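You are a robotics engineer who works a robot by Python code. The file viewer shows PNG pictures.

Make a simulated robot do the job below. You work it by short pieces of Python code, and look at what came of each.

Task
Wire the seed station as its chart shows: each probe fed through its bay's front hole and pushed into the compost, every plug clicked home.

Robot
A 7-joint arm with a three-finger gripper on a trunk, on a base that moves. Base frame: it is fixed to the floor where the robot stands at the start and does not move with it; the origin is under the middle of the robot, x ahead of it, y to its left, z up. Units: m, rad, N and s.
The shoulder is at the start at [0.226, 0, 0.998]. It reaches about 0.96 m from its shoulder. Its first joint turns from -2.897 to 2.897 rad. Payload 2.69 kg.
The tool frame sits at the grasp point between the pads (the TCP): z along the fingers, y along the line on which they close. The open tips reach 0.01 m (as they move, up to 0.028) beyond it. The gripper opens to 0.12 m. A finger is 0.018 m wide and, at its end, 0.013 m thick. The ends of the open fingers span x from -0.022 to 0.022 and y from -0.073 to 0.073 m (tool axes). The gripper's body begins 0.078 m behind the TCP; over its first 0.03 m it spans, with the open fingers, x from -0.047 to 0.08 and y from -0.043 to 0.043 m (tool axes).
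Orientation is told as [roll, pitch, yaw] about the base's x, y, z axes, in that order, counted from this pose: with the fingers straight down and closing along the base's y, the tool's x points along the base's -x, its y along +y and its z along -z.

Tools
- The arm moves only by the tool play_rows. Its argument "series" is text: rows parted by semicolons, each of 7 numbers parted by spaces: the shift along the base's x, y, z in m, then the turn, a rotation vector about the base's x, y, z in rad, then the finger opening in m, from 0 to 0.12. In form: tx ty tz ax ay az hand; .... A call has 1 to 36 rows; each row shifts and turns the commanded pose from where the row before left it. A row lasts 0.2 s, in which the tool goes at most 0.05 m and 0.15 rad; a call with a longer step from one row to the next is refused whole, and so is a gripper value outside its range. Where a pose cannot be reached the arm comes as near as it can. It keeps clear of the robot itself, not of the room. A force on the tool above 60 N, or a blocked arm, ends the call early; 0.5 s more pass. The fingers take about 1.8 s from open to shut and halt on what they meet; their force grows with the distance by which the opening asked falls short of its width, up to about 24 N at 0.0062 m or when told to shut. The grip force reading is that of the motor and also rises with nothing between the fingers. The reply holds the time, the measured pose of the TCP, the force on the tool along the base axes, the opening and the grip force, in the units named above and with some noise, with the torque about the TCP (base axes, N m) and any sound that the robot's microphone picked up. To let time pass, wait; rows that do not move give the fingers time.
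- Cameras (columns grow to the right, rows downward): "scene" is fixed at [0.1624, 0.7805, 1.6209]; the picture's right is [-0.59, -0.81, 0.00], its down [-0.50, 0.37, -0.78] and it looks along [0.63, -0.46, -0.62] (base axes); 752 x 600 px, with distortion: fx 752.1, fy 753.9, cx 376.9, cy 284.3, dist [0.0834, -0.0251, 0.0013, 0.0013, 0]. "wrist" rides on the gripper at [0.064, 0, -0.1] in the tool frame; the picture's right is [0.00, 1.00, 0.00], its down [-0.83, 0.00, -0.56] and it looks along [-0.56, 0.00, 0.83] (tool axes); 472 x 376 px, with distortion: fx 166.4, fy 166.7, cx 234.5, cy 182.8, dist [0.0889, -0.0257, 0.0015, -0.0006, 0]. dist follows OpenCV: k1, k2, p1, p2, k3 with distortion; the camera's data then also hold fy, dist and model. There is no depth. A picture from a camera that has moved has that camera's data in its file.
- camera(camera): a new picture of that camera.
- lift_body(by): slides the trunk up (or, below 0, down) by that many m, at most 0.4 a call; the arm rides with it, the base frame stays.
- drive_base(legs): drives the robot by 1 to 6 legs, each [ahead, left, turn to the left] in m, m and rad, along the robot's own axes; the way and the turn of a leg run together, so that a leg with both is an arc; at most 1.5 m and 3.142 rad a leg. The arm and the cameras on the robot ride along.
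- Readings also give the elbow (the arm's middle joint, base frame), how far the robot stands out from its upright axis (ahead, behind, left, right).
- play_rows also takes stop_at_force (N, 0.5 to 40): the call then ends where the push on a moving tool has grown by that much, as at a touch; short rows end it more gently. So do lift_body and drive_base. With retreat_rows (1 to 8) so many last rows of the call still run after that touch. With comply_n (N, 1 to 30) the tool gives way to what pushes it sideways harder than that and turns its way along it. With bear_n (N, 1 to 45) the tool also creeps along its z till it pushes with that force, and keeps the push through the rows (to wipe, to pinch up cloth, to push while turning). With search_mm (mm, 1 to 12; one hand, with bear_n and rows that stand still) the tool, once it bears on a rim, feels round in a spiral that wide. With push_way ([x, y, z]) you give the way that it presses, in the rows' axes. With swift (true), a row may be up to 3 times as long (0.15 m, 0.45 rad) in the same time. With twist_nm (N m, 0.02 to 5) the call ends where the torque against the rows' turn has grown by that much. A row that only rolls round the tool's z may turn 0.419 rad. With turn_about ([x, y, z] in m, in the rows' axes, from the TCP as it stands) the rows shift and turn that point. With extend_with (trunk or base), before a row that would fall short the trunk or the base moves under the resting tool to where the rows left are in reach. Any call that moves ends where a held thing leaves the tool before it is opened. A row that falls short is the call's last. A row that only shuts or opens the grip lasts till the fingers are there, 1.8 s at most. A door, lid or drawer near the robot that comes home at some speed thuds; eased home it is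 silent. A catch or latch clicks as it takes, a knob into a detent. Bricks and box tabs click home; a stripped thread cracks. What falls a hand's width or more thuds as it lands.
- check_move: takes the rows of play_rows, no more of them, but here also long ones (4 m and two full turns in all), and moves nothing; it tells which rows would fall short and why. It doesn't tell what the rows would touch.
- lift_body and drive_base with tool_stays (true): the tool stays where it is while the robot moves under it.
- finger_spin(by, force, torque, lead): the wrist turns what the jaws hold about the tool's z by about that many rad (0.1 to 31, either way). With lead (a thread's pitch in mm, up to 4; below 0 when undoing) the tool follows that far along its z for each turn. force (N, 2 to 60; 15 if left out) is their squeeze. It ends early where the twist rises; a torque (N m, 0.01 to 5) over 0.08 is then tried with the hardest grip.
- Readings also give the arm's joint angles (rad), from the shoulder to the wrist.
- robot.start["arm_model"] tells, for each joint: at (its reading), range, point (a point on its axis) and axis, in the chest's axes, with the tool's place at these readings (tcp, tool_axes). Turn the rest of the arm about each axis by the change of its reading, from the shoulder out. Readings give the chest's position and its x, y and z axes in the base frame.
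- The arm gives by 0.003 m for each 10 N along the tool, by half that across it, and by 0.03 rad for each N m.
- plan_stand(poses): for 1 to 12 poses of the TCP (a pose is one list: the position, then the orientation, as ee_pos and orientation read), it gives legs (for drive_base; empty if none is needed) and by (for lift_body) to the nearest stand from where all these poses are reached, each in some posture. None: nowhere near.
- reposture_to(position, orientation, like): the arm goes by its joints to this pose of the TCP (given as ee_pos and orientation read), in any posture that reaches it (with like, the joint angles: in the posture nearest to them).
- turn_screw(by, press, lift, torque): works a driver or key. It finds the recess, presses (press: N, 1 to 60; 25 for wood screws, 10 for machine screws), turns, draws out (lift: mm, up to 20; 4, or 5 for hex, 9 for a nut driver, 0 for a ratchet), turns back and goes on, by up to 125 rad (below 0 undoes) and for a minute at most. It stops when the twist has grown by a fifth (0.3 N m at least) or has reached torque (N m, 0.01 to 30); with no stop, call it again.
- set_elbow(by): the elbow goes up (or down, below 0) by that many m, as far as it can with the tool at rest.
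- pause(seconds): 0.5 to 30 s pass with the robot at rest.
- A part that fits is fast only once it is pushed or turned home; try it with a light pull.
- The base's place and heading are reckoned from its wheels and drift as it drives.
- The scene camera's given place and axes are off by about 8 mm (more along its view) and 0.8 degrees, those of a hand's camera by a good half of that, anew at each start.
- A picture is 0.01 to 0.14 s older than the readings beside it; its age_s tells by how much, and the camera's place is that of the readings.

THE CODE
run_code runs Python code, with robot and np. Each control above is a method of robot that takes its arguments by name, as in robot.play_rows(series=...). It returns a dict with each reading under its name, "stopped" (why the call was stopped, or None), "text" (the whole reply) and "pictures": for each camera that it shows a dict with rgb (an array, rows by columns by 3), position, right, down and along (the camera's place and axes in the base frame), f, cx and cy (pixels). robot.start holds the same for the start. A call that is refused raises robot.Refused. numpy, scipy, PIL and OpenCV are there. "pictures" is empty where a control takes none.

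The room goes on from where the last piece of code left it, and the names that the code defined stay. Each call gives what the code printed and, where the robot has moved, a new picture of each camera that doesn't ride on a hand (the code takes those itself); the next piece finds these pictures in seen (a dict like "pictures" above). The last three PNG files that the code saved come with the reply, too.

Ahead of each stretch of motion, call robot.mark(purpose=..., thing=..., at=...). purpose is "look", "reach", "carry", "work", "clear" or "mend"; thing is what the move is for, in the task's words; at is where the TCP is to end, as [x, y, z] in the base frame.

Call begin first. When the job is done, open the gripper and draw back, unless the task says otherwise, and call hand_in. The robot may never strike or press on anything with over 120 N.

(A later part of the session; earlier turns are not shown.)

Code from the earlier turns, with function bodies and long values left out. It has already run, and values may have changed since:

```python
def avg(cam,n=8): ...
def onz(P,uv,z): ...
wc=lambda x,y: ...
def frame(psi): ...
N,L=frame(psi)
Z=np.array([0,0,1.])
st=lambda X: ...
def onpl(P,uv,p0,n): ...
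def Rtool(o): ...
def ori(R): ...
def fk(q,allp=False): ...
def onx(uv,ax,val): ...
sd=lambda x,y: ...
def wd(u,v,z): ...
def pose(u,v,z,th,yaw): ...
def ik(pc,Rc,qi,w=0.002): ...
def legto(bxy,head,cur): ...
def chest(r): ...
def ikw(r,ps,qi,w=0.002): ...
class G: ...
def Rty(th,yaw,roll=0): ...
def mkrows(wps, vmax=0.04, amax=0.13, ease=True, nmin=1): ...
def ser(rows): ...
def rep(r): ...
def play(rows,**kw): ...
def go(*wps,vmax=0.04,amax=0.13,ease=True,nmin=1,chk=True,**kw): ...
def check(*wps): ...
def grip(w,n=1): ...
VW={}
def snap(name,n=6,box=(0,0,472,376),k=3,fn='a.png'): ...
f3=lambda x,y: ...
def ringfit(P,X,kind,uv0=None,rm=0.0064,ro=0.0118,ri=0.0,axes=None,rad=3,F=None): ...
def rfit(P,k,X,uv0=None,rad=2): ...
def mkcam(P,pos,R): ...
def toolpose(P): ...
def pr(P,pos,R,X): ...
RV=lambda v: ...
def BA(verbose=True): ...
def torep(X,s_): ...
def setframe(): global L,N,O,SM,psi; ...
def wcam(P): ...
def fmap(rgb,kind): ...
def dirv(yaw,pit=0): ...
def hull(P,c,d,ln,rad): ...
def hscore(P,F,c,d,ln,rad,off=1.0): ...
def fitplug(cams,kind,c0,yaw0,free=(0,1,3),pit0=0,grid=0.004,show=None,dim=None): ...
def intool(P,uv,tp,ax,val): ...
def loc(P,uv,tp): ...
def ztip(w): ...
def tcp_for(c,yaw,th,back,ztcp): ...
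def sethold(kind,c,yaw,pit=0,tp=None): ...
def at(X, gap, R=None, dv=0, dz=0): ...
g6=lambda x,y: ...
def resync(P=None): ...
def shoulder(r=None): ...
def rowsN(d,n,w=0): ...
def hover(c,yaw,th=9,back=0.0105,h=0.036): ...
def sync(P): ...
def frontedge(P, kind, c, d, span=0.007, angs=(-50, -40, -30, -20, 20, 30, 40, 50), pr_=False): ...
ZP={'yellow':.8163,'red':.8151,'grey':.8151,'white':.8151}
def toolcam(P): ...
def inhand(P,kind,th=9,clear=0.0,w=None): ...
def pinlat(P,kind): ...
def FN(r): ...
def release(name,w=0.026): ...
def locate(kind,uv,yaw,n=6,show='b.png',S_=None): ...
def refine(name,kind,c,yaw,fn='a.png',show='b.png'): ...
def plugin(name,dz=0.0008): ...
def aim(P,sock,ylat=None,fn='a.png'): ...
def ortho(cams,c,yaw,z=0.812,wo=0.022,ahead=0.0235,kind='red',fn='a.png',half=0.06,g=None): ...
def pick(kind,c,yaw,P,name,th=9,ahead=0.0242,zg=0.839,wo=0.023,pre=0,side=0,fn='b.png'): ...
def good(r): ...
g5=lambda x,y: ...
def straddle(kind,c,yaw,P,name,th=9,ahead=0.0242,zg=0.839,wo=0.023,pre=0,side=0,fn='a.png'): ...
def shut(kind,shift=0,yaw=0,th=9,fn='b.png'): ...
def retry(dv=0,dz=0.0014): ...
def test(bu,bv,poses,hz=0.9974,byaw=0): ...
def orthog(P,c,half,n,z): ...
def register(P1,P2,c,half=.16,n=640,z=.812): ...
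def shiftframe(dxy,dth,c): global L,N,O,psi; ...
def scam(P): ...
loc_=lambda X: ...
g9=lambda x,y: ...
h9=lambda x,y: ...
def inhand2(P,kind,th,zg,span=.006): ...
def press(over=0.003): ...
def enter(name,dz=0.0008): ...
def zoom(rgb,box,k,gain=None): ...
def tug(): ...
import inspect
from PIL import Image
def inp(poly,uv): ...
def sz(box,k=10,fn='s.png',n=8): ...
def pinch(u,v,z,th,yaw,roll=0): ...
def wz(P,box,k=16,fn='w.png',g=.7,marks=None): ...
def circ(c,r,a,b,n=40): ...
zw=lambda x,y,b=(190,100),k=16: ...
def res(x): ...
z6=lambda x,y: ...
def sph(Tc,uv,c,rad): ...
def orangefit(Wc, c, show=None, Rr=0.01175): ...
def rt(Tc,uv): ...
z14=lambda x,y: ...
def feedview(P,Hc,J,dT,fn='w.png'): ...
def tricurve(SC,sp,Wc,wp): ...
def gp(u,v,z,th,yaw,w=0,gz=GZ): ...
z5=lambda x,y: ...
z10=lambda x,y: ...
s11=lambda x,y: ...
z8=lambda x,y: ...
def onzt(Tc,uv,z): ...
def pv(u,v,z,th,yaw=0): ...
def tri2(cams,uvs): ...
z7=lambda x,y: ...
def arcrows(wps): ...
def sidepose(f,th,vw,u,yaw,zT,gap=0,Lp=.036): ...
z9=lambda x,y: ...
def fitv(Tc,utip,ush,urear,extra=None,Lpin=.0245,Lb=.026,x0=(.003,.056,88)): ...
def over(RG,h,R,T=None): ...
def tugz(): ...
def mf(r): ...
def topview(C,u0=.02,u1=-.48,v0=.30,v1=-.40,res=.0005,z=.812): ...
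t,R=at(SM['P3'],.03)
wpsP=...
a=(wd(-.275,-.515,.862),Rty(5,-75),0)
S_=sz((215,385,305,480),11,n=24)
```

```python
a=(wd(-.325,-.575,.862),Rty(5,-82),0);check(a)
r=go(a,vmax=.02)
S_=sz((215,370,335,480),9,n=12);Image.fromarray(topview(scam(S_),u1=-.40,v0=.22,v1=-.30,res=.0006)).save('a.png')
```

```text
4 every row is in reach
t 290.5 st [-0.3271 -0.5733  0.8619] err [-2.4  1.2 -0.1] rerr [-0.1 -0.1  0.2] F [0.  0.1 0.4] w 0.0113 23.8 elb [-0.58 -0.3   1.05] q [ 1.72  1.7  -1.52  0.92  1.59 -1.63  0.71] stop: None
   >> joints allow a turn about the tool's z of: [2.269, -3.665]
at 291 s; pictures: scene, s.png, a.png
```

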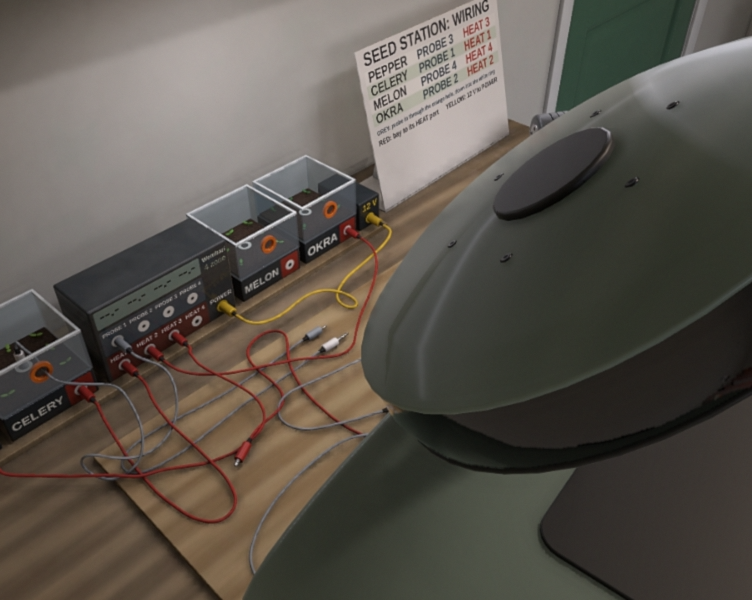

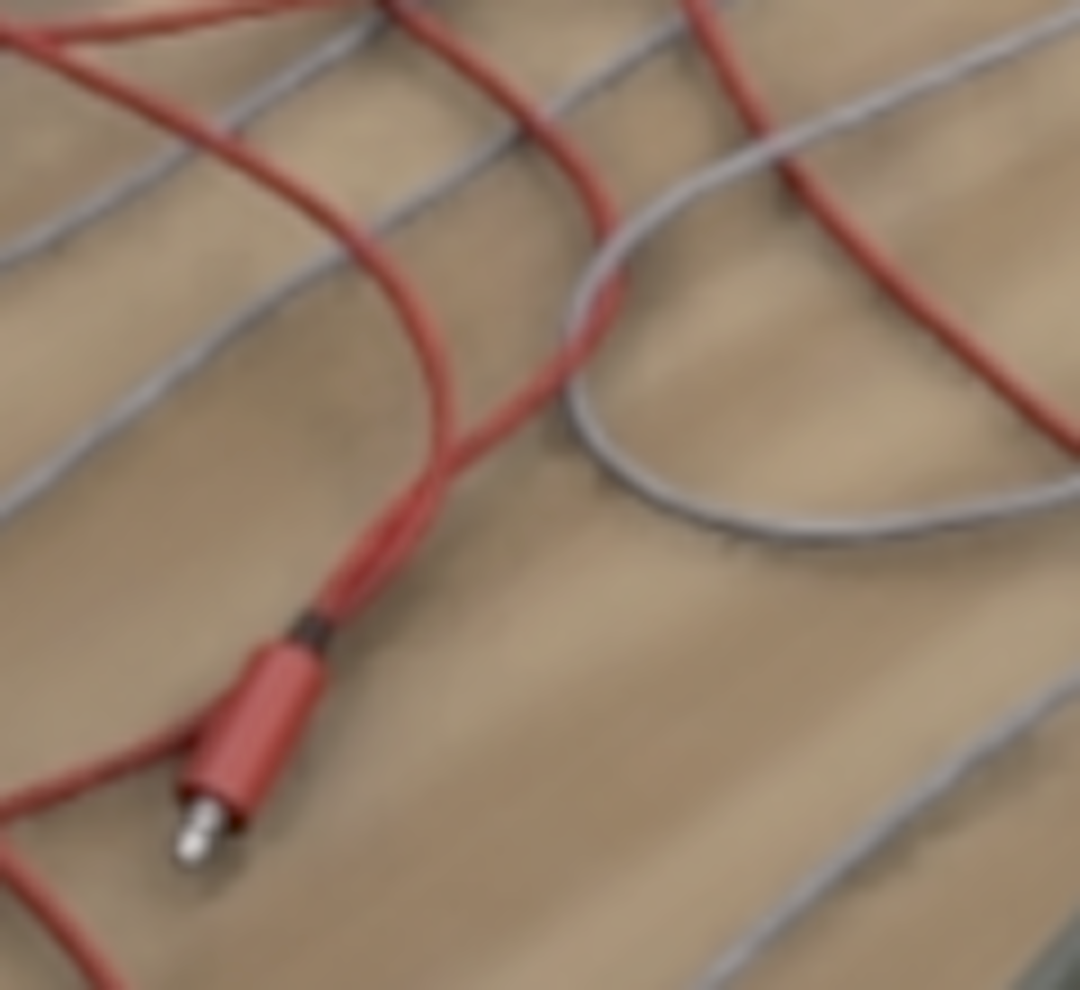

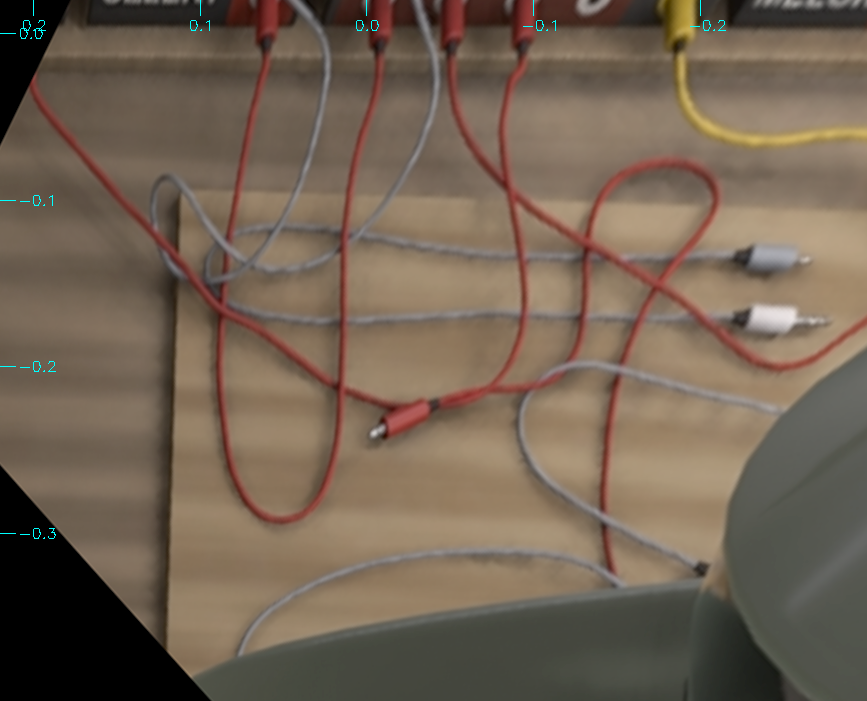

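```python
t,R=at(SM['P3'],.03)
wpsP=[(wd(-.25,-.47,.92),Rty(5,-55),0),(wd(-.16,-.28,.95),Rty(5,-20),0),(t-.04*N-.025*L+[0,0,.012],Rty(5,-3),0),(t,R,0)]
robot.mark(purpose='carry',thing='grey plug (pepper)',at=list(t))
r=go(*wpsP,vmax=.036)
P=snap('p3',n=10,box=(150,110,320,280),k=5,fn='b.png')
X=aim(P,'P3',ylat=-.001)
```

```text
t 294.9 st [-0.0561 -0.083   0.9014] err [-1.7  0.6  1.3] rerr [ 0.1  0.3 -0.3] F [-0.1  0.8  0.3] w 0.0113 23.6 elb [-0.4  -0.23  1.08] q [ 1.19  1.76 -1.41  1.61  1.73 -1.64  0.53] stop: None
   >> joints allow a turn about the tool's z of: [2.618, -3.491]
front edge moved -0.4
socket [ 0.     -0.0832  0.8789] model [ 0.0001 -0.0839  0.8779] score 78 body lat -7.4
at 295 s; pictures: scene, b.png, a.png
```

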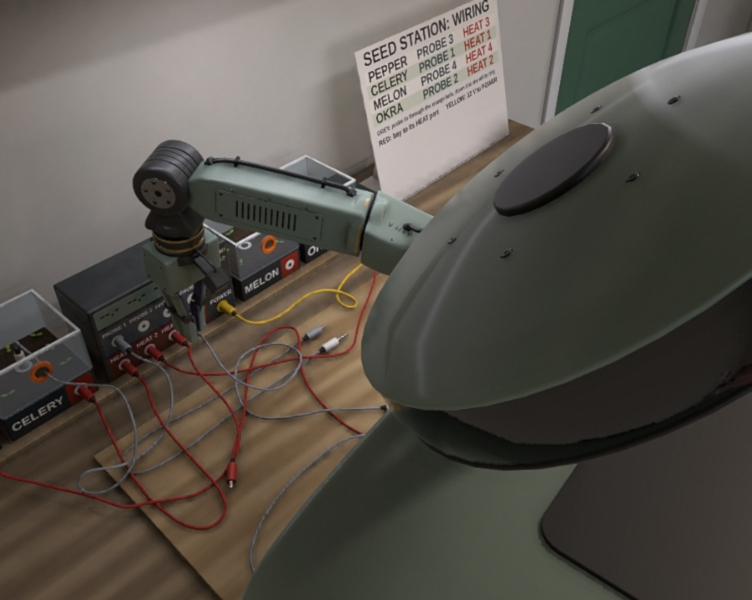

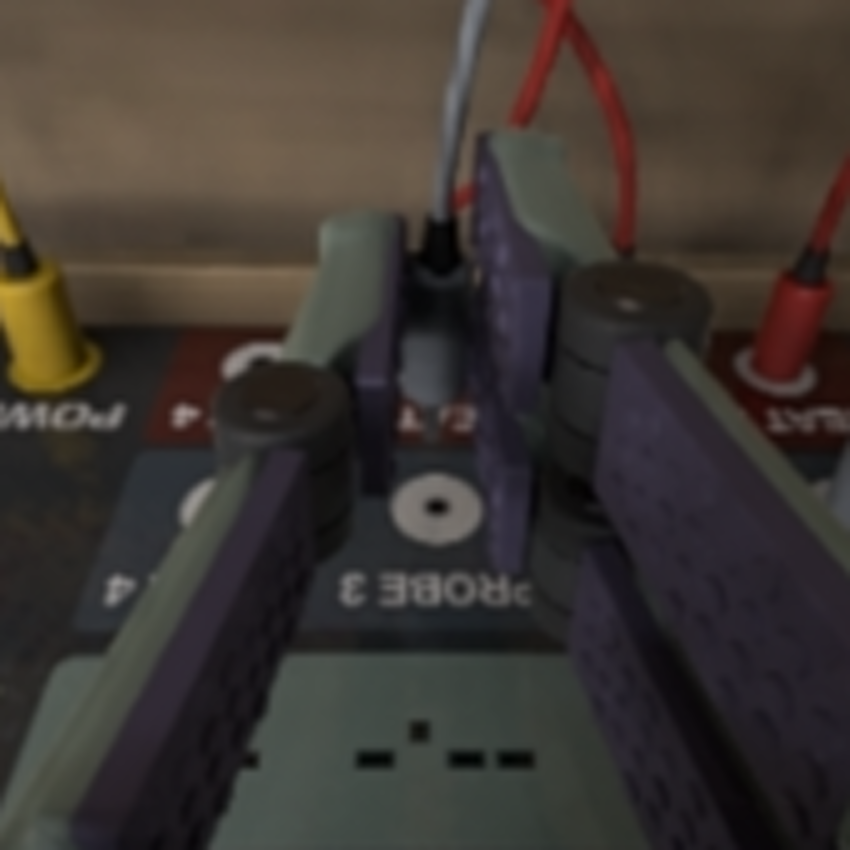

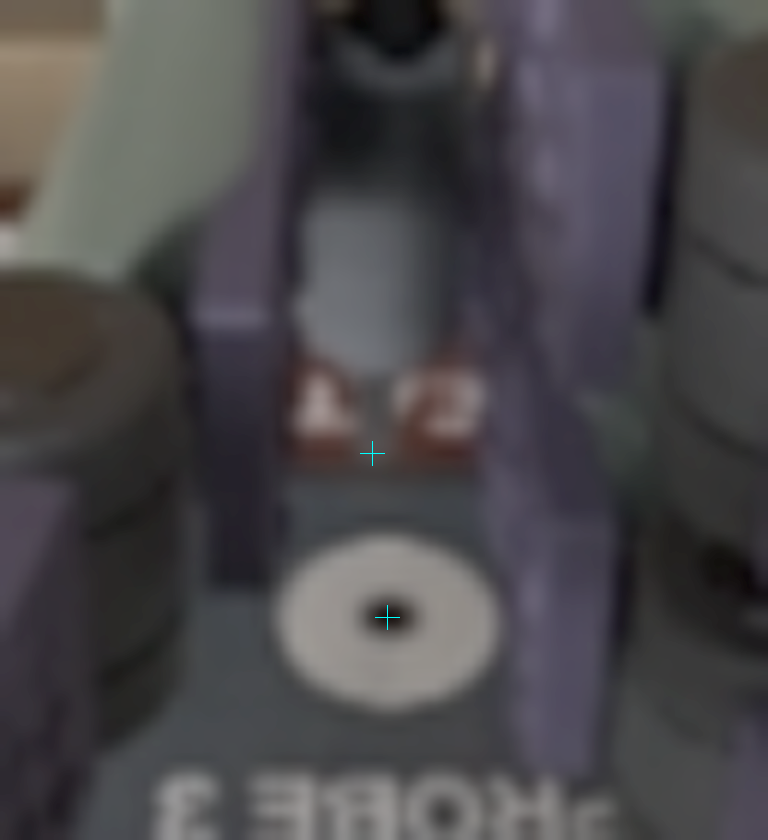

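```python
ok=plugin('grey plug (pepper)',dz=.0017);print(ok)
P=snap('p3b',n=8,box=(205,160,269,230),k=12,fn='b.png')
```

```text
t 295.9 st [-0.0419 -0.0831  0.9023] err [-0.1 -1.  -0.2] rerr [-0.1 -0.2 -0.1] F [0.2 0.2 1.4] w 0.0113 23.3 elb [-0.39 -0.23  1.08] q [ 1.16  1.76 -1.42  1.56  1.72 -1.65  0.52] stop: None
   >> joints allow a turn about the tool's z of: [2.618, -3.491]
t 297.3 st [-0.0358 -0.0814  0.9022] err [-1.4  0.1 -0.4] rerr [-0.1  0.4  0.1] F [-1.1  1.6 -1.2] w 0.0113 24.1 elb [-0.38 -0.22  1.08] q [ 1.13  1.78 -1.44  1.52  1.74 -1.64  0.49] stop: None
   >> joints allow a turn about the tool's z of: [2.618, -3.491]
shoulder [-0.0112 -0.0814  0.88  ]
t 298.7 st [-0.0229 -0.0826  0.9018] err [-1.1 -1.1 -0.2] rerr [-0.1  0.4 -0. ] F [-7.4  1.9  0.2] w 0.0113 23.9 elb [-0.37 -0.22  1.07] q [ 1.1   1.78 -1.44  1.47  1.73 -1.65  0.48] stop: None
   >> joints allow a turn about the tool's z of: [2.618, -3.491]
   >> heard: snap
shoulder [ 0.0017 -0.0826  0.8796]
snap True
t 299.7 st [-0.0231 -0.0825  0.9014] err [ 2.6 -0.3 -0.6] rerr [ 0.1 -0.1  0. ] F [3.2 1.8 0. ] w 0.0113 24.2 elb [-0.38 -0.22  1.07] q [ 1.11  1.78 -1.44  1.48  1.72 -1.64  0.48] stop: None
   >> mean force: [3.31, 1.14, -0.43]
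   >> joints allow a turn about the tool's z of: [2.618, -3.491]
pull 3.5 shoulder [ 0.0015 -0.0825  0.8792]
True
at 300 s; pictures: scene, b.png
```

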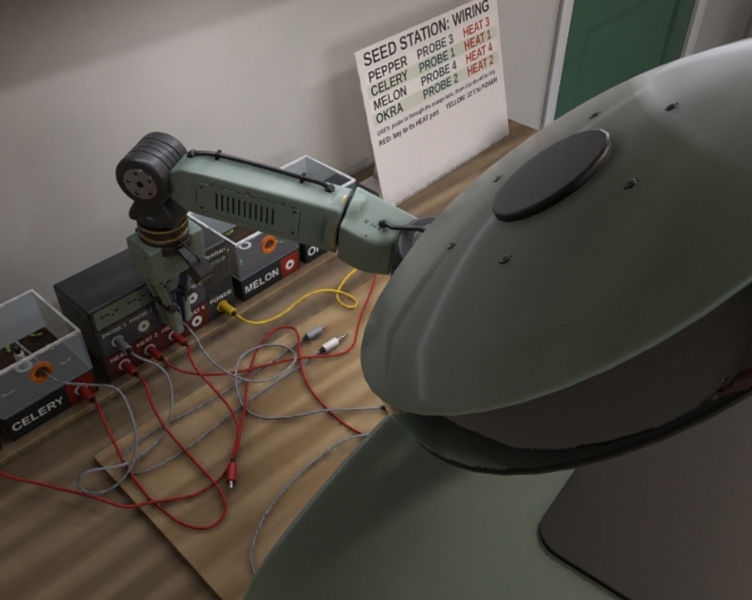

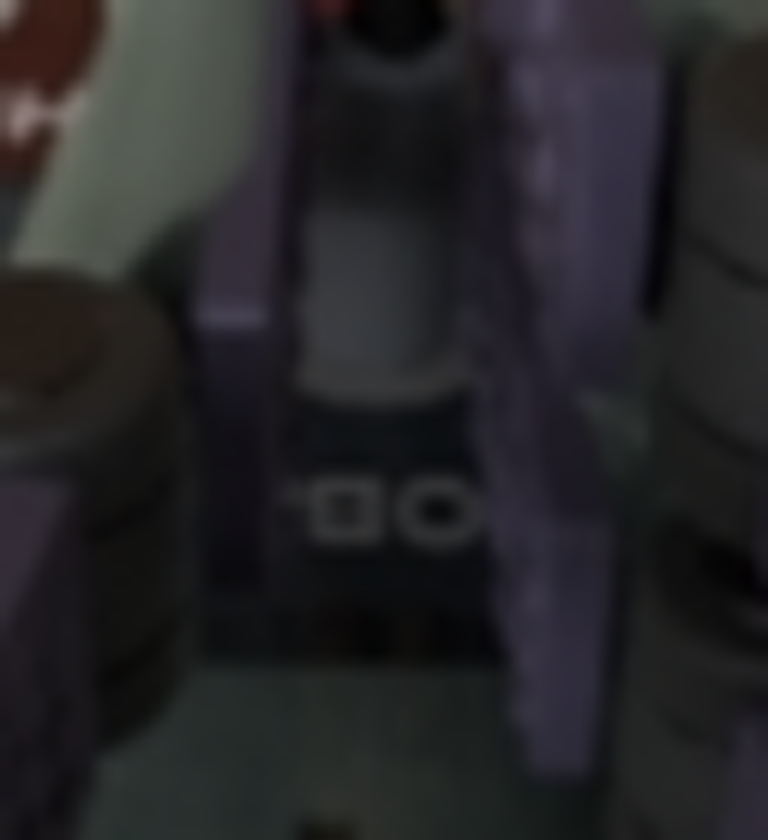

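```python
Wg=wcam(VW['g3view']);cB,yB,pt,x=fitplug([Wg],'red',onz(Wg,np.array([562,358])/3-.33,ZP['red']),-168)
t,R=hover(cB,yB,th=9)
up1=(G.p+[0,0,.035]-.012*N,Rty(5,0),.026)
for yy in (yB,yB+8,yB+16):
    t,R=hover(cB,yy,th=9)
    check(up1,(wd(-.2,-.13,.95),Rty(7,-75),.03),(t+[0,0,.03],R,.026),(t-[0,0,.036],R,.023))
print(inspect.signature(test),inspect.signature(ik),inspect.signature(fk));print([j['range'] for j in robot.start['arm_model']['joints']] if 'joints' in robot.start['arm_model'] else robot.start['arm_model'])
```

```text
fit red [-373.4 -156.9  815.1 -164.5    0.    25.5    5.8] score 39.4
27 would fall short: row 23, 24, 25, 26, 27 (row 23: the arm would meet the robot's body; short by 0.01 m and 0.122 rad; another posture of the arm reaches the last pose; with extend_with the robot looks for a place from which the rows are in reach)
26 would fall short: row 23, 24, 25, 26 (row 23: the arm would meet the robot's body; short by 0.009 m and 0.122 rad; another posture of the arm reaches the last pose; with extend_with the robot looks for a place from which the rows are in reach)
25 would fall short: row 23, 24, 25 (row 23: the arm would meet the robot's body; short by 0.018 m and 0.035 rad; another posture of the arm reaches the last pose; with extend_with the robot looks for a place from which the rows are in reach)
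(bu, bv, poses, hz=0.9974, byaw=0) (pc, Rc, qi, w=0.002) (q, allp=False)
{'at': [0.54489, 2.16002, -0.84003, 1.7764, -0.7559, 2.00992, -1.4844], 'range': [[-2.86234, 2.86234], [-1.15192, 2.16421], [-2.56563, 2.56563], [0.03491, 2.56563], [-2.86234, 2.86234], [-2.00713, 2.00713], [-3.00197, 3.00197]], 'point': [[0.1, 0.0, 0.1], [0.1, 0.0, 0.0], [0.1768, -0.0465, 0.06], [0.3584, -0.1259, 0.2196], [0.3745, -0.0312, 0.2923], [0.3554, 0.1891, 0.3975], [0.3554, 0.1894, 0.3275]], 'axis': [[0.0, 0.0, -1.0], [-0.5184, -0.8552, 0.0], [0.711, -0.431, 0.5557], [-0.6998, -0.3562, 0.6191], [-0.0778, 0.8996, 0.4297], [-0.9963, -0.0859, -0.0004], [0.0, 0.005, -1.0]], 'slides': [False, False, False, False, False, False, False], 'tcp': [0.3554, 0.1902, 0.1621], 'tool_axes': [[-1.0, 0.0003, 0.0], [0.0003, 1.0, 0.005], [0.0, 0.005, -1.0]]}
at 300 s; pictures: scene
```

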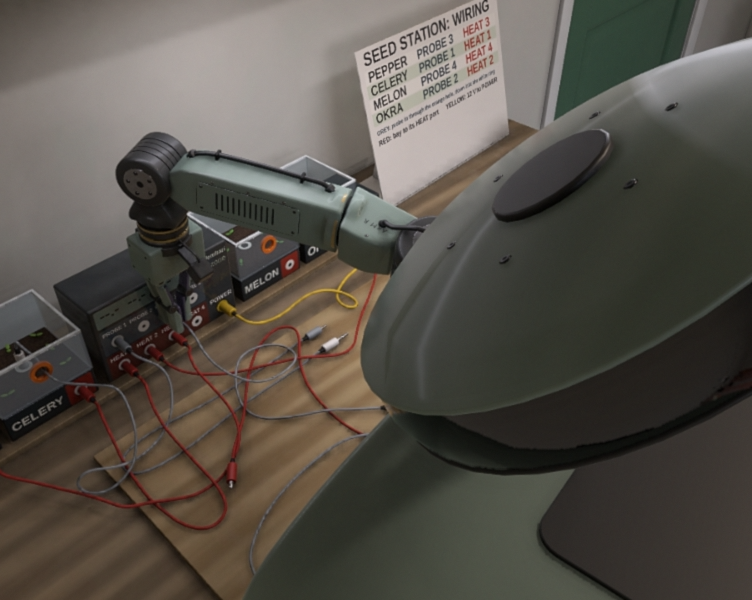

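```python
S_=sz((195,310,375,500),6,n=20);Image.fromarray(topview(scam(S_),u1=-.40,v0=.22,v1=-.30,res=.0005)).save('a.png')
t,R=hover(cB,yB,th=9)
check(up1,(wd(-.15,-.1,.95),Rty(7,70),.03),(wd(-.28,-.14,.93),Rty(7,140),.03),(t+[0,0,.03],R,.026),(t-[0,0,.036],R,.023))
for th in (9,5,0):
  for yy in (-164,-150,-135):
    t,R=hover(cB,yy,th=th);print(th,yy,end=' ')
    check(up1,(wd(-.2,-.2,.93),Rty(7,-75),.03),(t+[0,0,.02],R,.026),(t-[0,0,.036],R,.023))
```

```text
31 every row is in reach
9 -164 27 would fall short: row 23, 24, 25, 26, 27 (row 23: the arm would meet the robot's body; short by 0.007 m and 0.087 rad; another posture of the arm reaches the last pose; with extend_with the robot looks for a place from which the rows are in reach)
9 -150 25 would fall short: row 23, 24, 25 (row 23: the arm would meet the robot's body; short by 0.011 m and 0.07 rad; another posture of the arm reaches the last pose; with extend_with the robot looks for a place from which the rows are in reach)
9 -135 23 every row is in reach
5 -164 27 would fall short: row 23, 24, 25, 26, 27 (row 23: the arm would meet the robot's body; short by 0.005 m and 0.07 rad; another posture of the arm reaches the last pose; with extend_with the robot looks for a place from which the rows are in reach)
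5 -150 25 would fall short: row 23, 24, 25 (row 23: the arm would meet the robot's body; short by 0.005 m and 0.035 rad; another posture of the arm reaches the last pose; with extend_with the robot looks for a place from which the rows are in reach)
5 -135 23 every row is in reach
0 -164 27 would fall short: row 24, 25, 26, 27 (row 24: the arm would meet the robot's body; short by 0.008 m and 0.122 rad; another posture of the arm reaches the last pose; with extend_with the robot looks for a place from which the rows are in reach)
0 -150 25 would fall short: row 23, 24, 25 (row 23: the arm would meet the robot's body; short by 0.004 m and 0.017 rad; another posture of the arm reaches the last pose; with extend_with the robot looks for a place from which the rows are in reach)
0 -135 23 every row is in reach
at 300 s; pictures: scene, s.png, a.png
```

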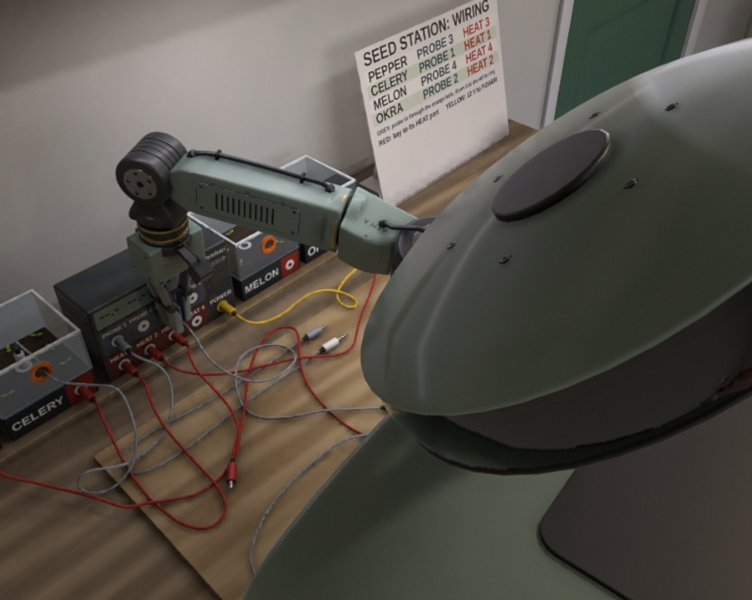

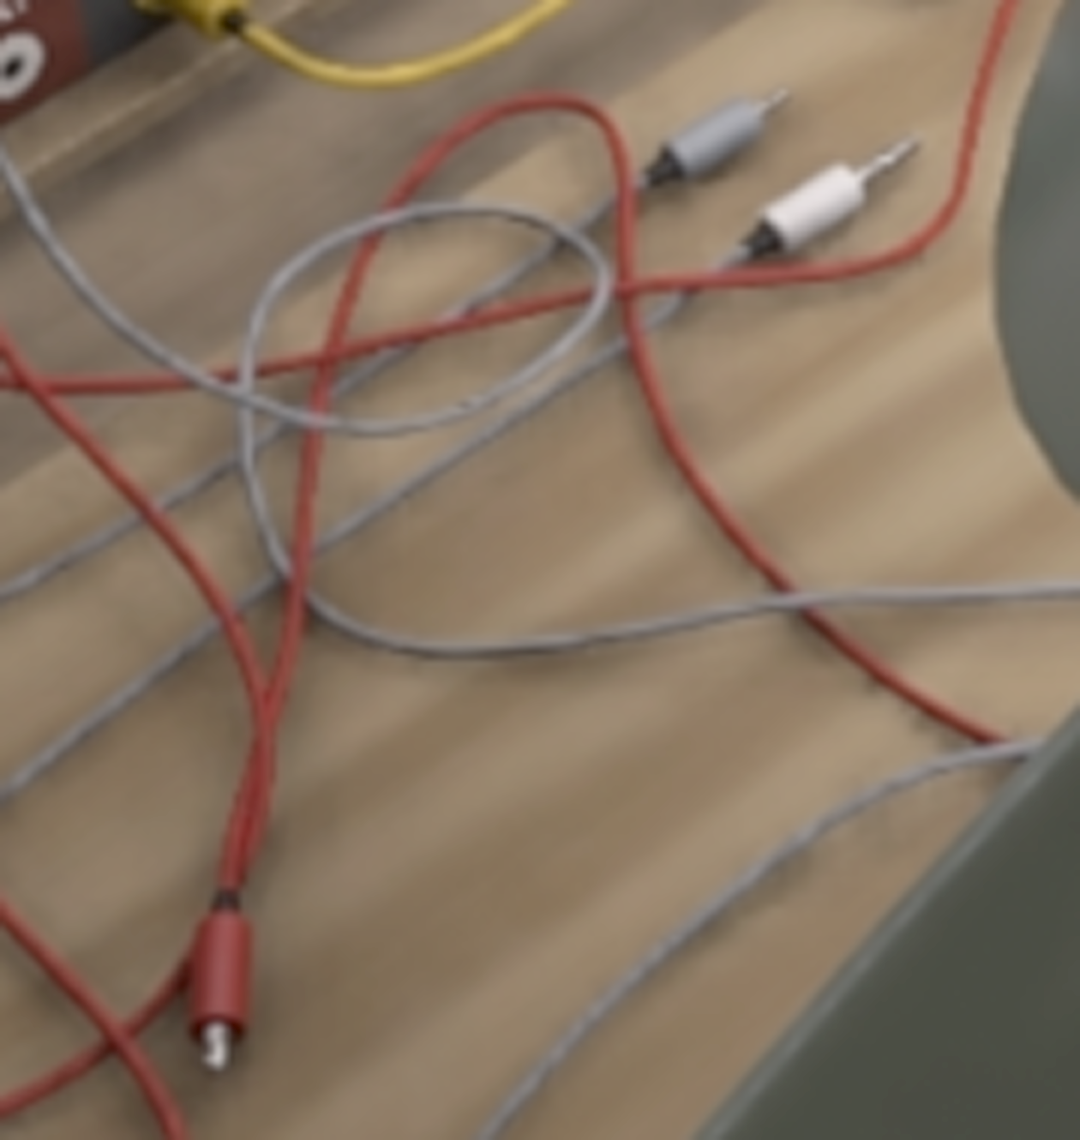

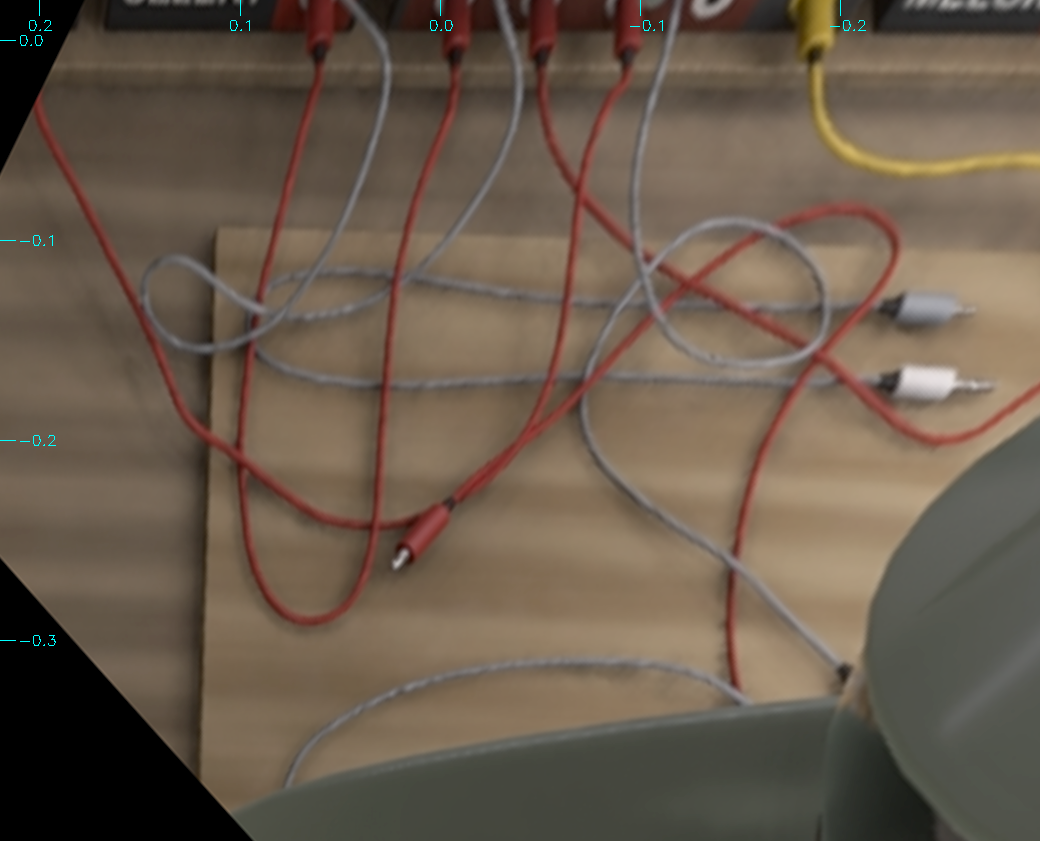

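```python
r=release('grey plug (pepper)')
gB=np.array([-.207,-.157]);t=wd(gB[0],gB[1],.868);R=Rty(0,-18)
robot.mark(purpose='mend',thing='red lead (melon)',at=list(wd(gB[0],gB[1],.837)))
r=go((G.p+[0,0,.025]-.006*N,Rty(5,0),.026),(wd(-.11,-.12,.94),Rty(2,-9),.022),(t+[0,0,.025]+.012*N,R,.018),(t,R,.018),vmax=.03)
P=snap('rBmid',n=8,fn=None)
ortho([wcam(P)],wd(0,0,0),-18,g=wd(gB[0],gB[1],0),wo=.016,fn='a.png')
```

```text
t 300.7 st [-0.0232 -0.0828  0.9014] err [ 1.7 -0.8 -0.6] rerr [ 0.1 -0.1 -0.1] F [-0.7  0.   0.3] w 0.0265 0.0 elb [-0.38 -0.22  1.07] q [ 1.11  1.78 -1.44  1.48  1.72 -1.64  0.48] stop: None
   >> joints allow a turn about the tool's z of: [2.618, -3.491]
t 303.2 st [-0.2068 -0.1559  0.868 ] err [ 0.   1.1 -0. ] rerr [-0.  -0.1  0.1] F [-0.5  0.9  0.2] w 0.0187 0.0 elb [-0.54 -0.29  1.06] q [ 1.62  1.72 -1.4   1.99  1.78 -1.66  0.79] stop: None
   >> joints allow a turn about the tool's z of: [2.269, -3.665]
at 303 s; pictures: scene, a.png
```

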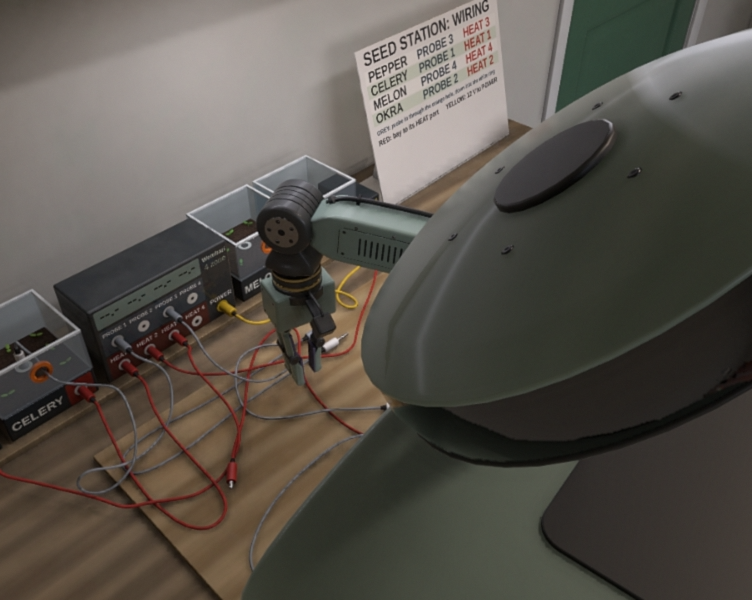

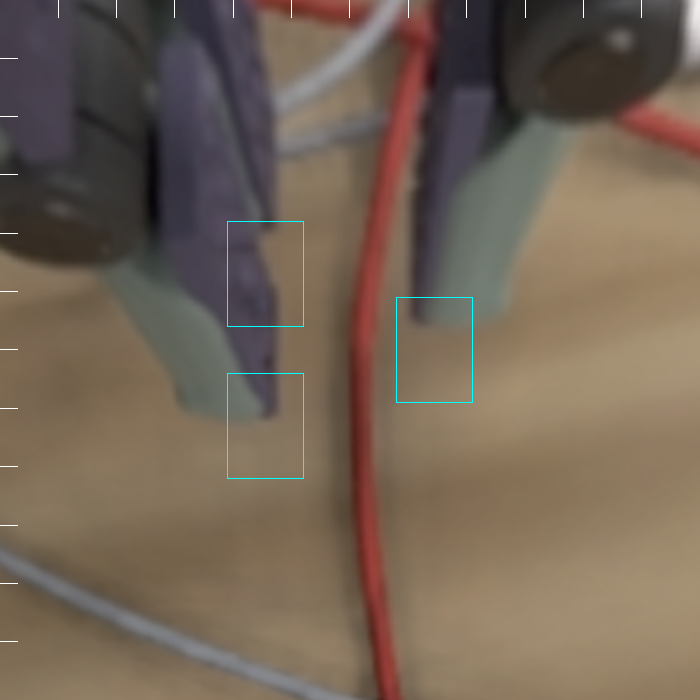

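```python
dp=sync(P);g=wd(gB[0],gB[1],0)+[dp[0],dp[1],0]-.002*np.cross(Z,dirv(-18))
rows=mkrows([(g+[0,0,.846],R,.017),(g+[0,0,.8378],R,.016)],vmax=.014)
r=play(np.vstack([rows,[0,0,-.0009,0,0,0,.008],[0,0,-.0009,0,0,0,0],[0]*7]))
if r['grip_width']>.001:
    robot.mark(purpose='mend',thing='red lead (melon)',at=list(wd(-.29,-.55,.845)))
    r=go((wd(-.222,-.19,.85),Rty(0,-10),0),(wd(-.245,-.33,.853),Rty(0,5),0),(wd(-.275,-.48,.85),Rty(0,10),0),vmax=.028)
S_=avg('scene',8);Image.fromarray(topview(scam(S_),u1=-.40,v0=.22,v1=-.34,res=.0005)).save('a.png')
```

```text
t 305.4 st [-0.2078 -0.16    0.8359] err [ 0.3 -1.  -0.1] rerr [ 0.1 -0.1 -0. ] F [-1.2  0.7  1. ] w 0.0032 21.6 elb [-0.54 -0.29  1.05] q [ 1.63  1.7  -1.46  2.01  1.73 -1.62  0.79] stop: None
   >> joints allow a turn about the tool's z of: [2.269, -3.665]
t 308.7 st [-0.2753 -0.4808  0.8486] err [-0.1 -0.8 -1.4] rerr [-0.1  0.1 -0.1] F [0.3 0.3 0. ] w 0.0032 24.3 elb [-0.58 -0.3   1.03] q [ 1.74  1.66 -1.46  1.21  1.62 -1.7  -0.61] stop: None
   >> joints allow a turn about the tool's z of: [3.665, -2.269]
at 309 s; pictures: scene, a.png
```

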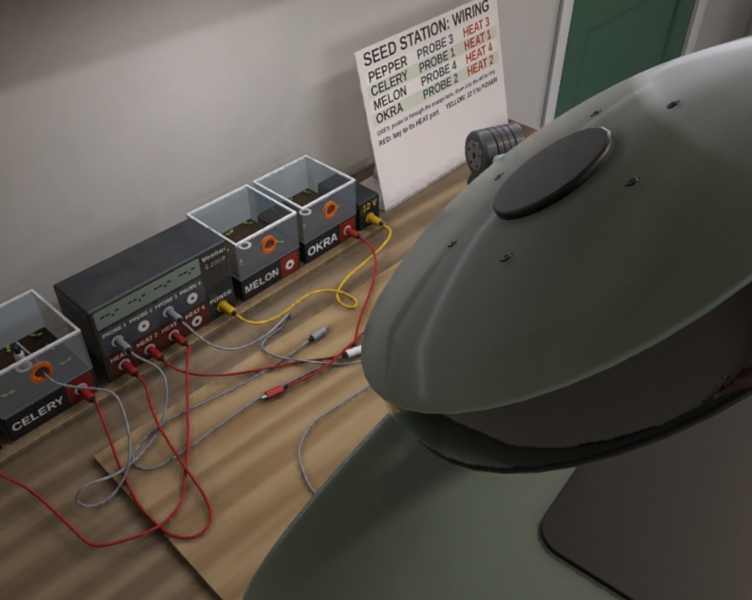

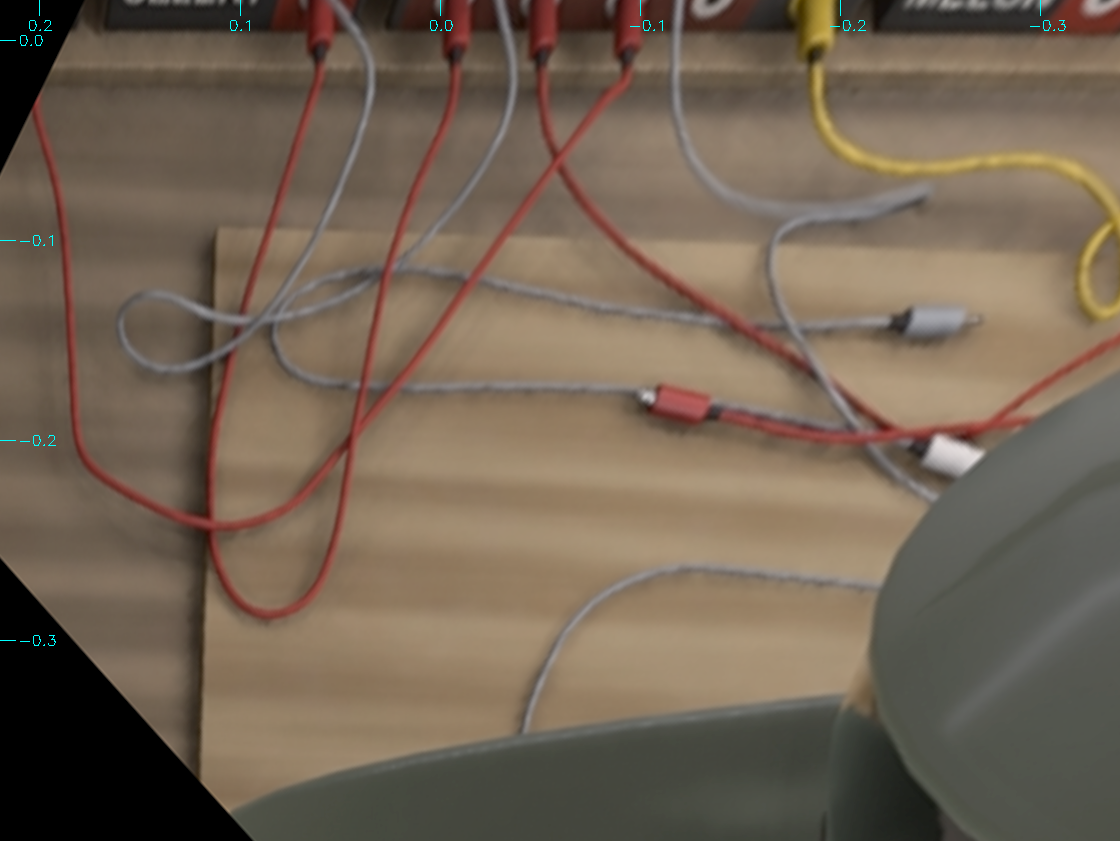

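```python
P=snap('pullB',n=10,fn='b.png',k=3)
S_=sz((225,290,395,440),6,n=12)
```

```text
at 309 s; pictures: b.png, s.png
```

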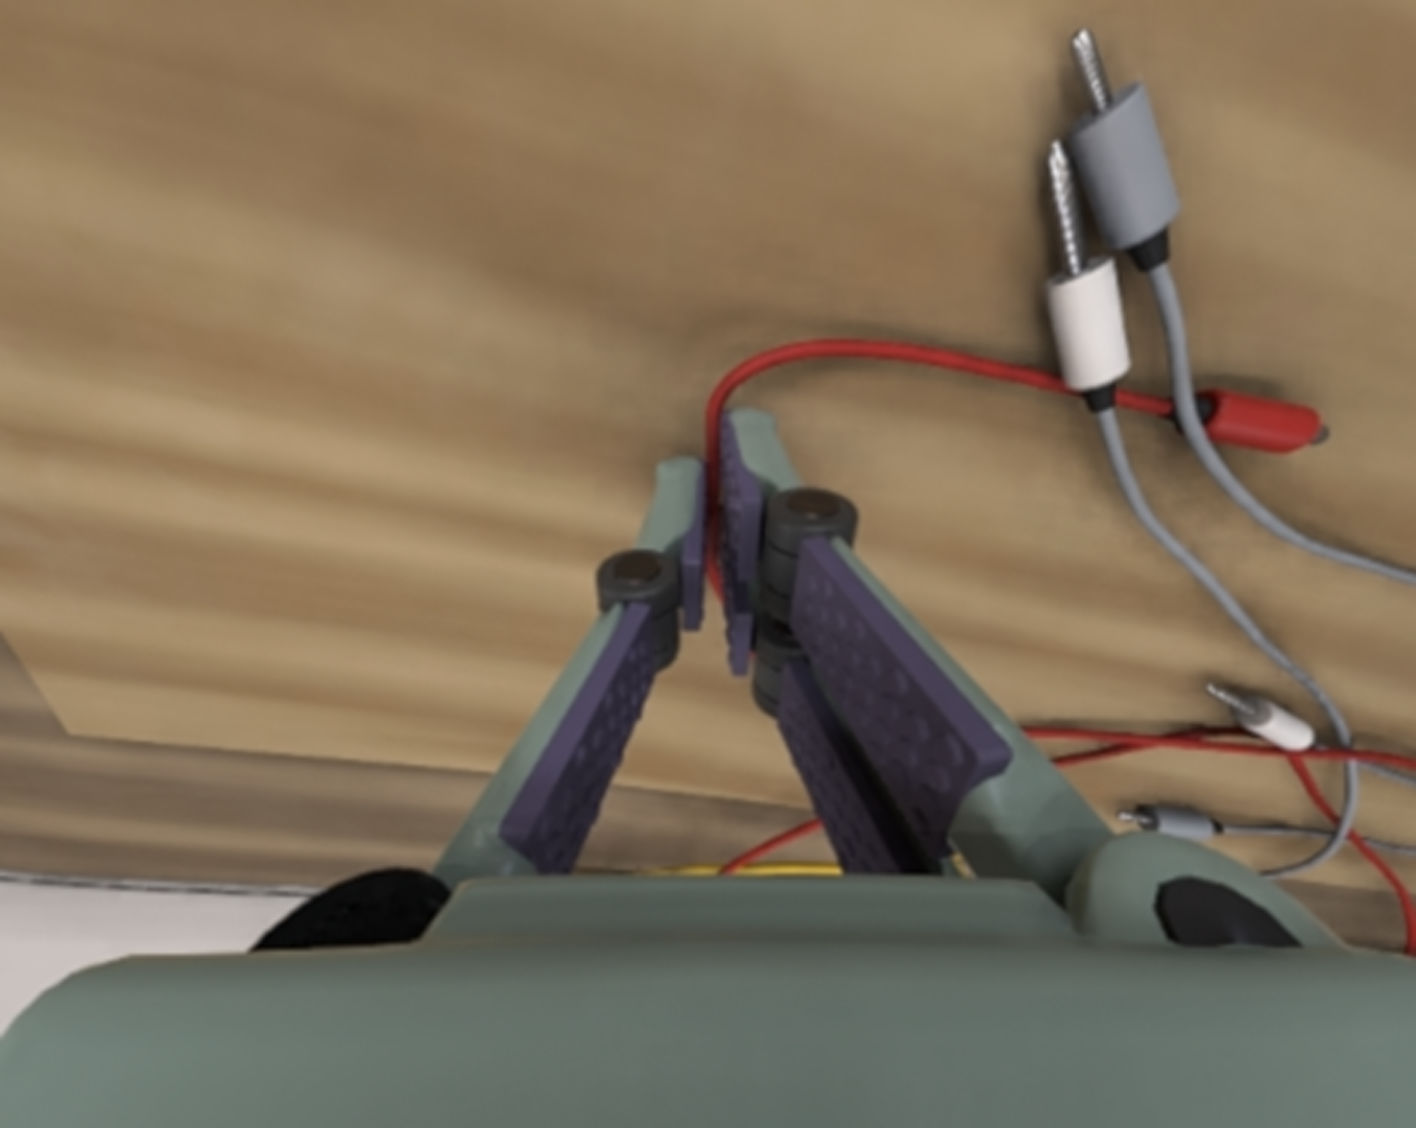

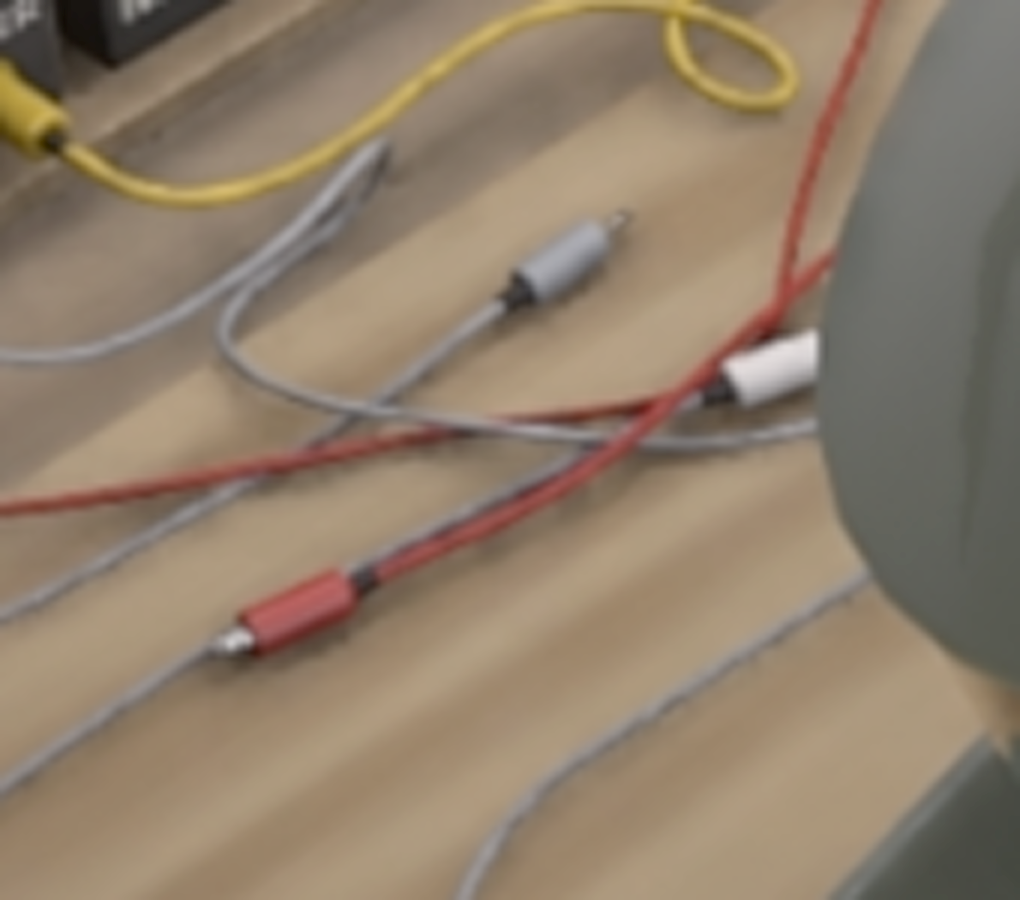

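```python
Wc=wcam(P);Image.fromarray(topview(Wc,u0=-.12,u1=-.42,v0=-.18,v1=-.56,res=.0003,z=.814)).save('a.png')
```

```text
at 309 s; pictures: a.png
```

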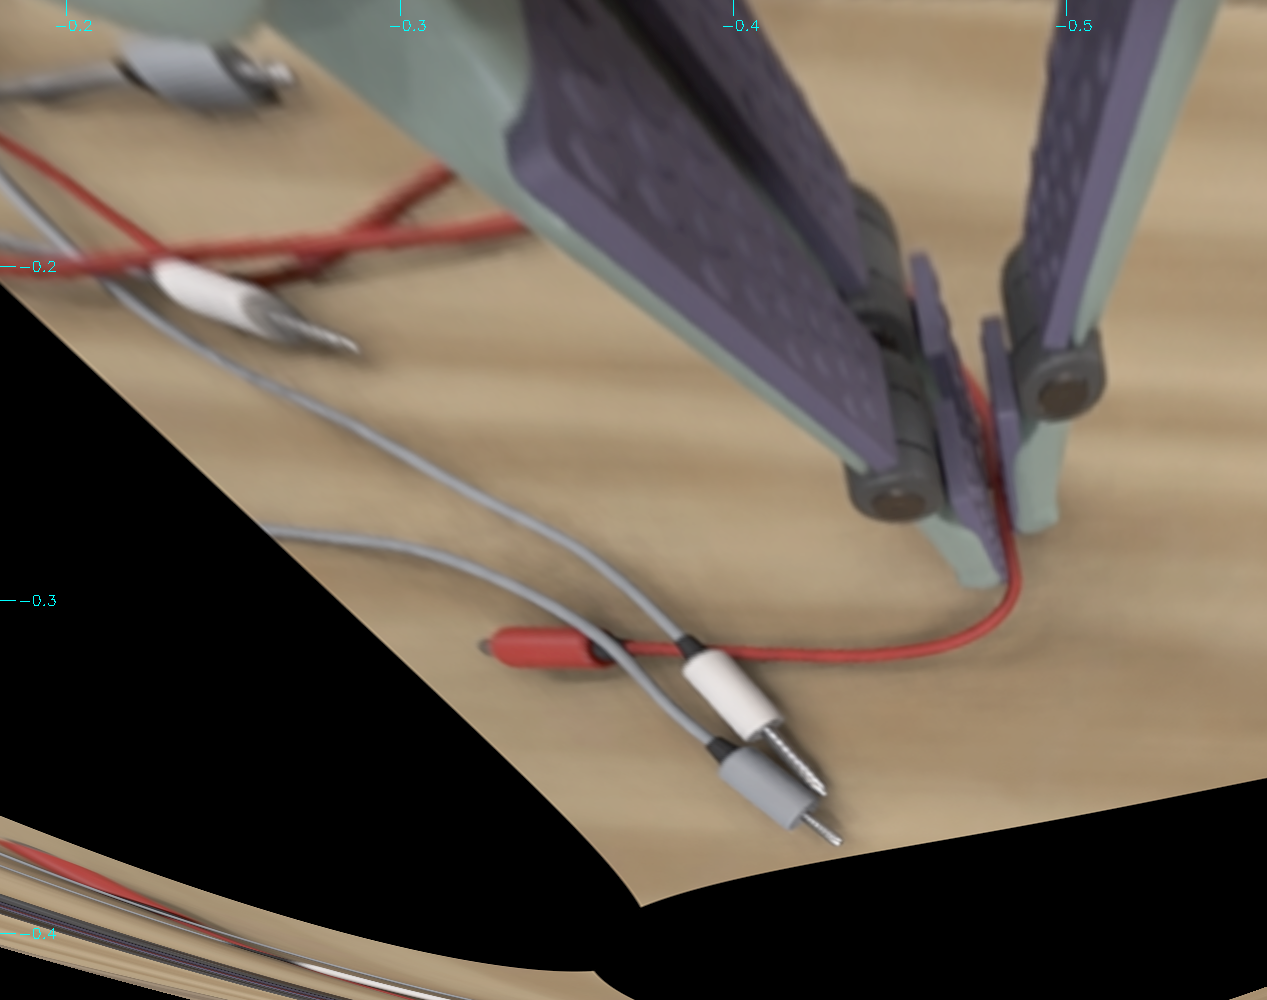

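```python
c,yw=locate('red',(274,392),80,S_=S_,show='s.png')
robot.mark(purpose='clear',thing='red lead (melon)',at=list(G.p+[0,0,.03]))
r=play([[0,0,-.005,0,0,0,0],[0,0,-.003,0,0,0,.008],[0,0,0,0,0,0,.018]])
t,R=hover(c,yw,th=9)
robot.mark(purpose='reach',thing='red plug (melon)',at=list(t-[0,0,.036]))
r=go((G.p+[0,0,.03],Rty(0,12),.02),(wd(-.23,-.33,.92),Rty(5,45),.026),(t+[0,0,.025]-.015*L,R,.026),(t,R,.026),vmax=.036)
P,c,yw=refine('rB2','red',c,yw)
ortho([wcam(P),scam(S_)],c,yw,kind='red',fn='a.png')
```

```text
fit red [-184.5 -118.6  815.1   76.4    0.    25.5    5.8] score 37.0
t 310.0 st [-0.2765 -0.4806  0.8412] err [-1.3 -0.9 -0.8] rerr [-0.1  0.1 -0.1] F [ 0.7 -0.4  0.1] w 0.018 0.0 elb [-0.58 -0.3   1.03] q [ 1.74  1.65 -1.47  1.21  1.61 -1.7  -0.61] stop: None
   >> joints allow a turn about the tool's z of: [3.665, -2.269]
t 313.2 st [-0.1877 -0.132   0.876 ] err [0.  0.5 0.8] rerr [-0.3 -0.2  0.2] F [ 0.7  1.5 -0.3] w 0.026 0.0 elb [-0.53 -0.29  1.03] q [ 1.58  1.61 -1.32  1.94  1.82 -1.68 -0.86] stop: None
   >> joints allow a turn about the tool's z of: [2.967, -2.094]
fit red [-185.  -114.6  815.1   78.2    0.    25.5    5.8] score 36.9
front edge shift -1.6 [-0.1853 -0.1162  0.8151] 78.2
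at 313 s; pictures: scene, s.png, b.png, a.png
```

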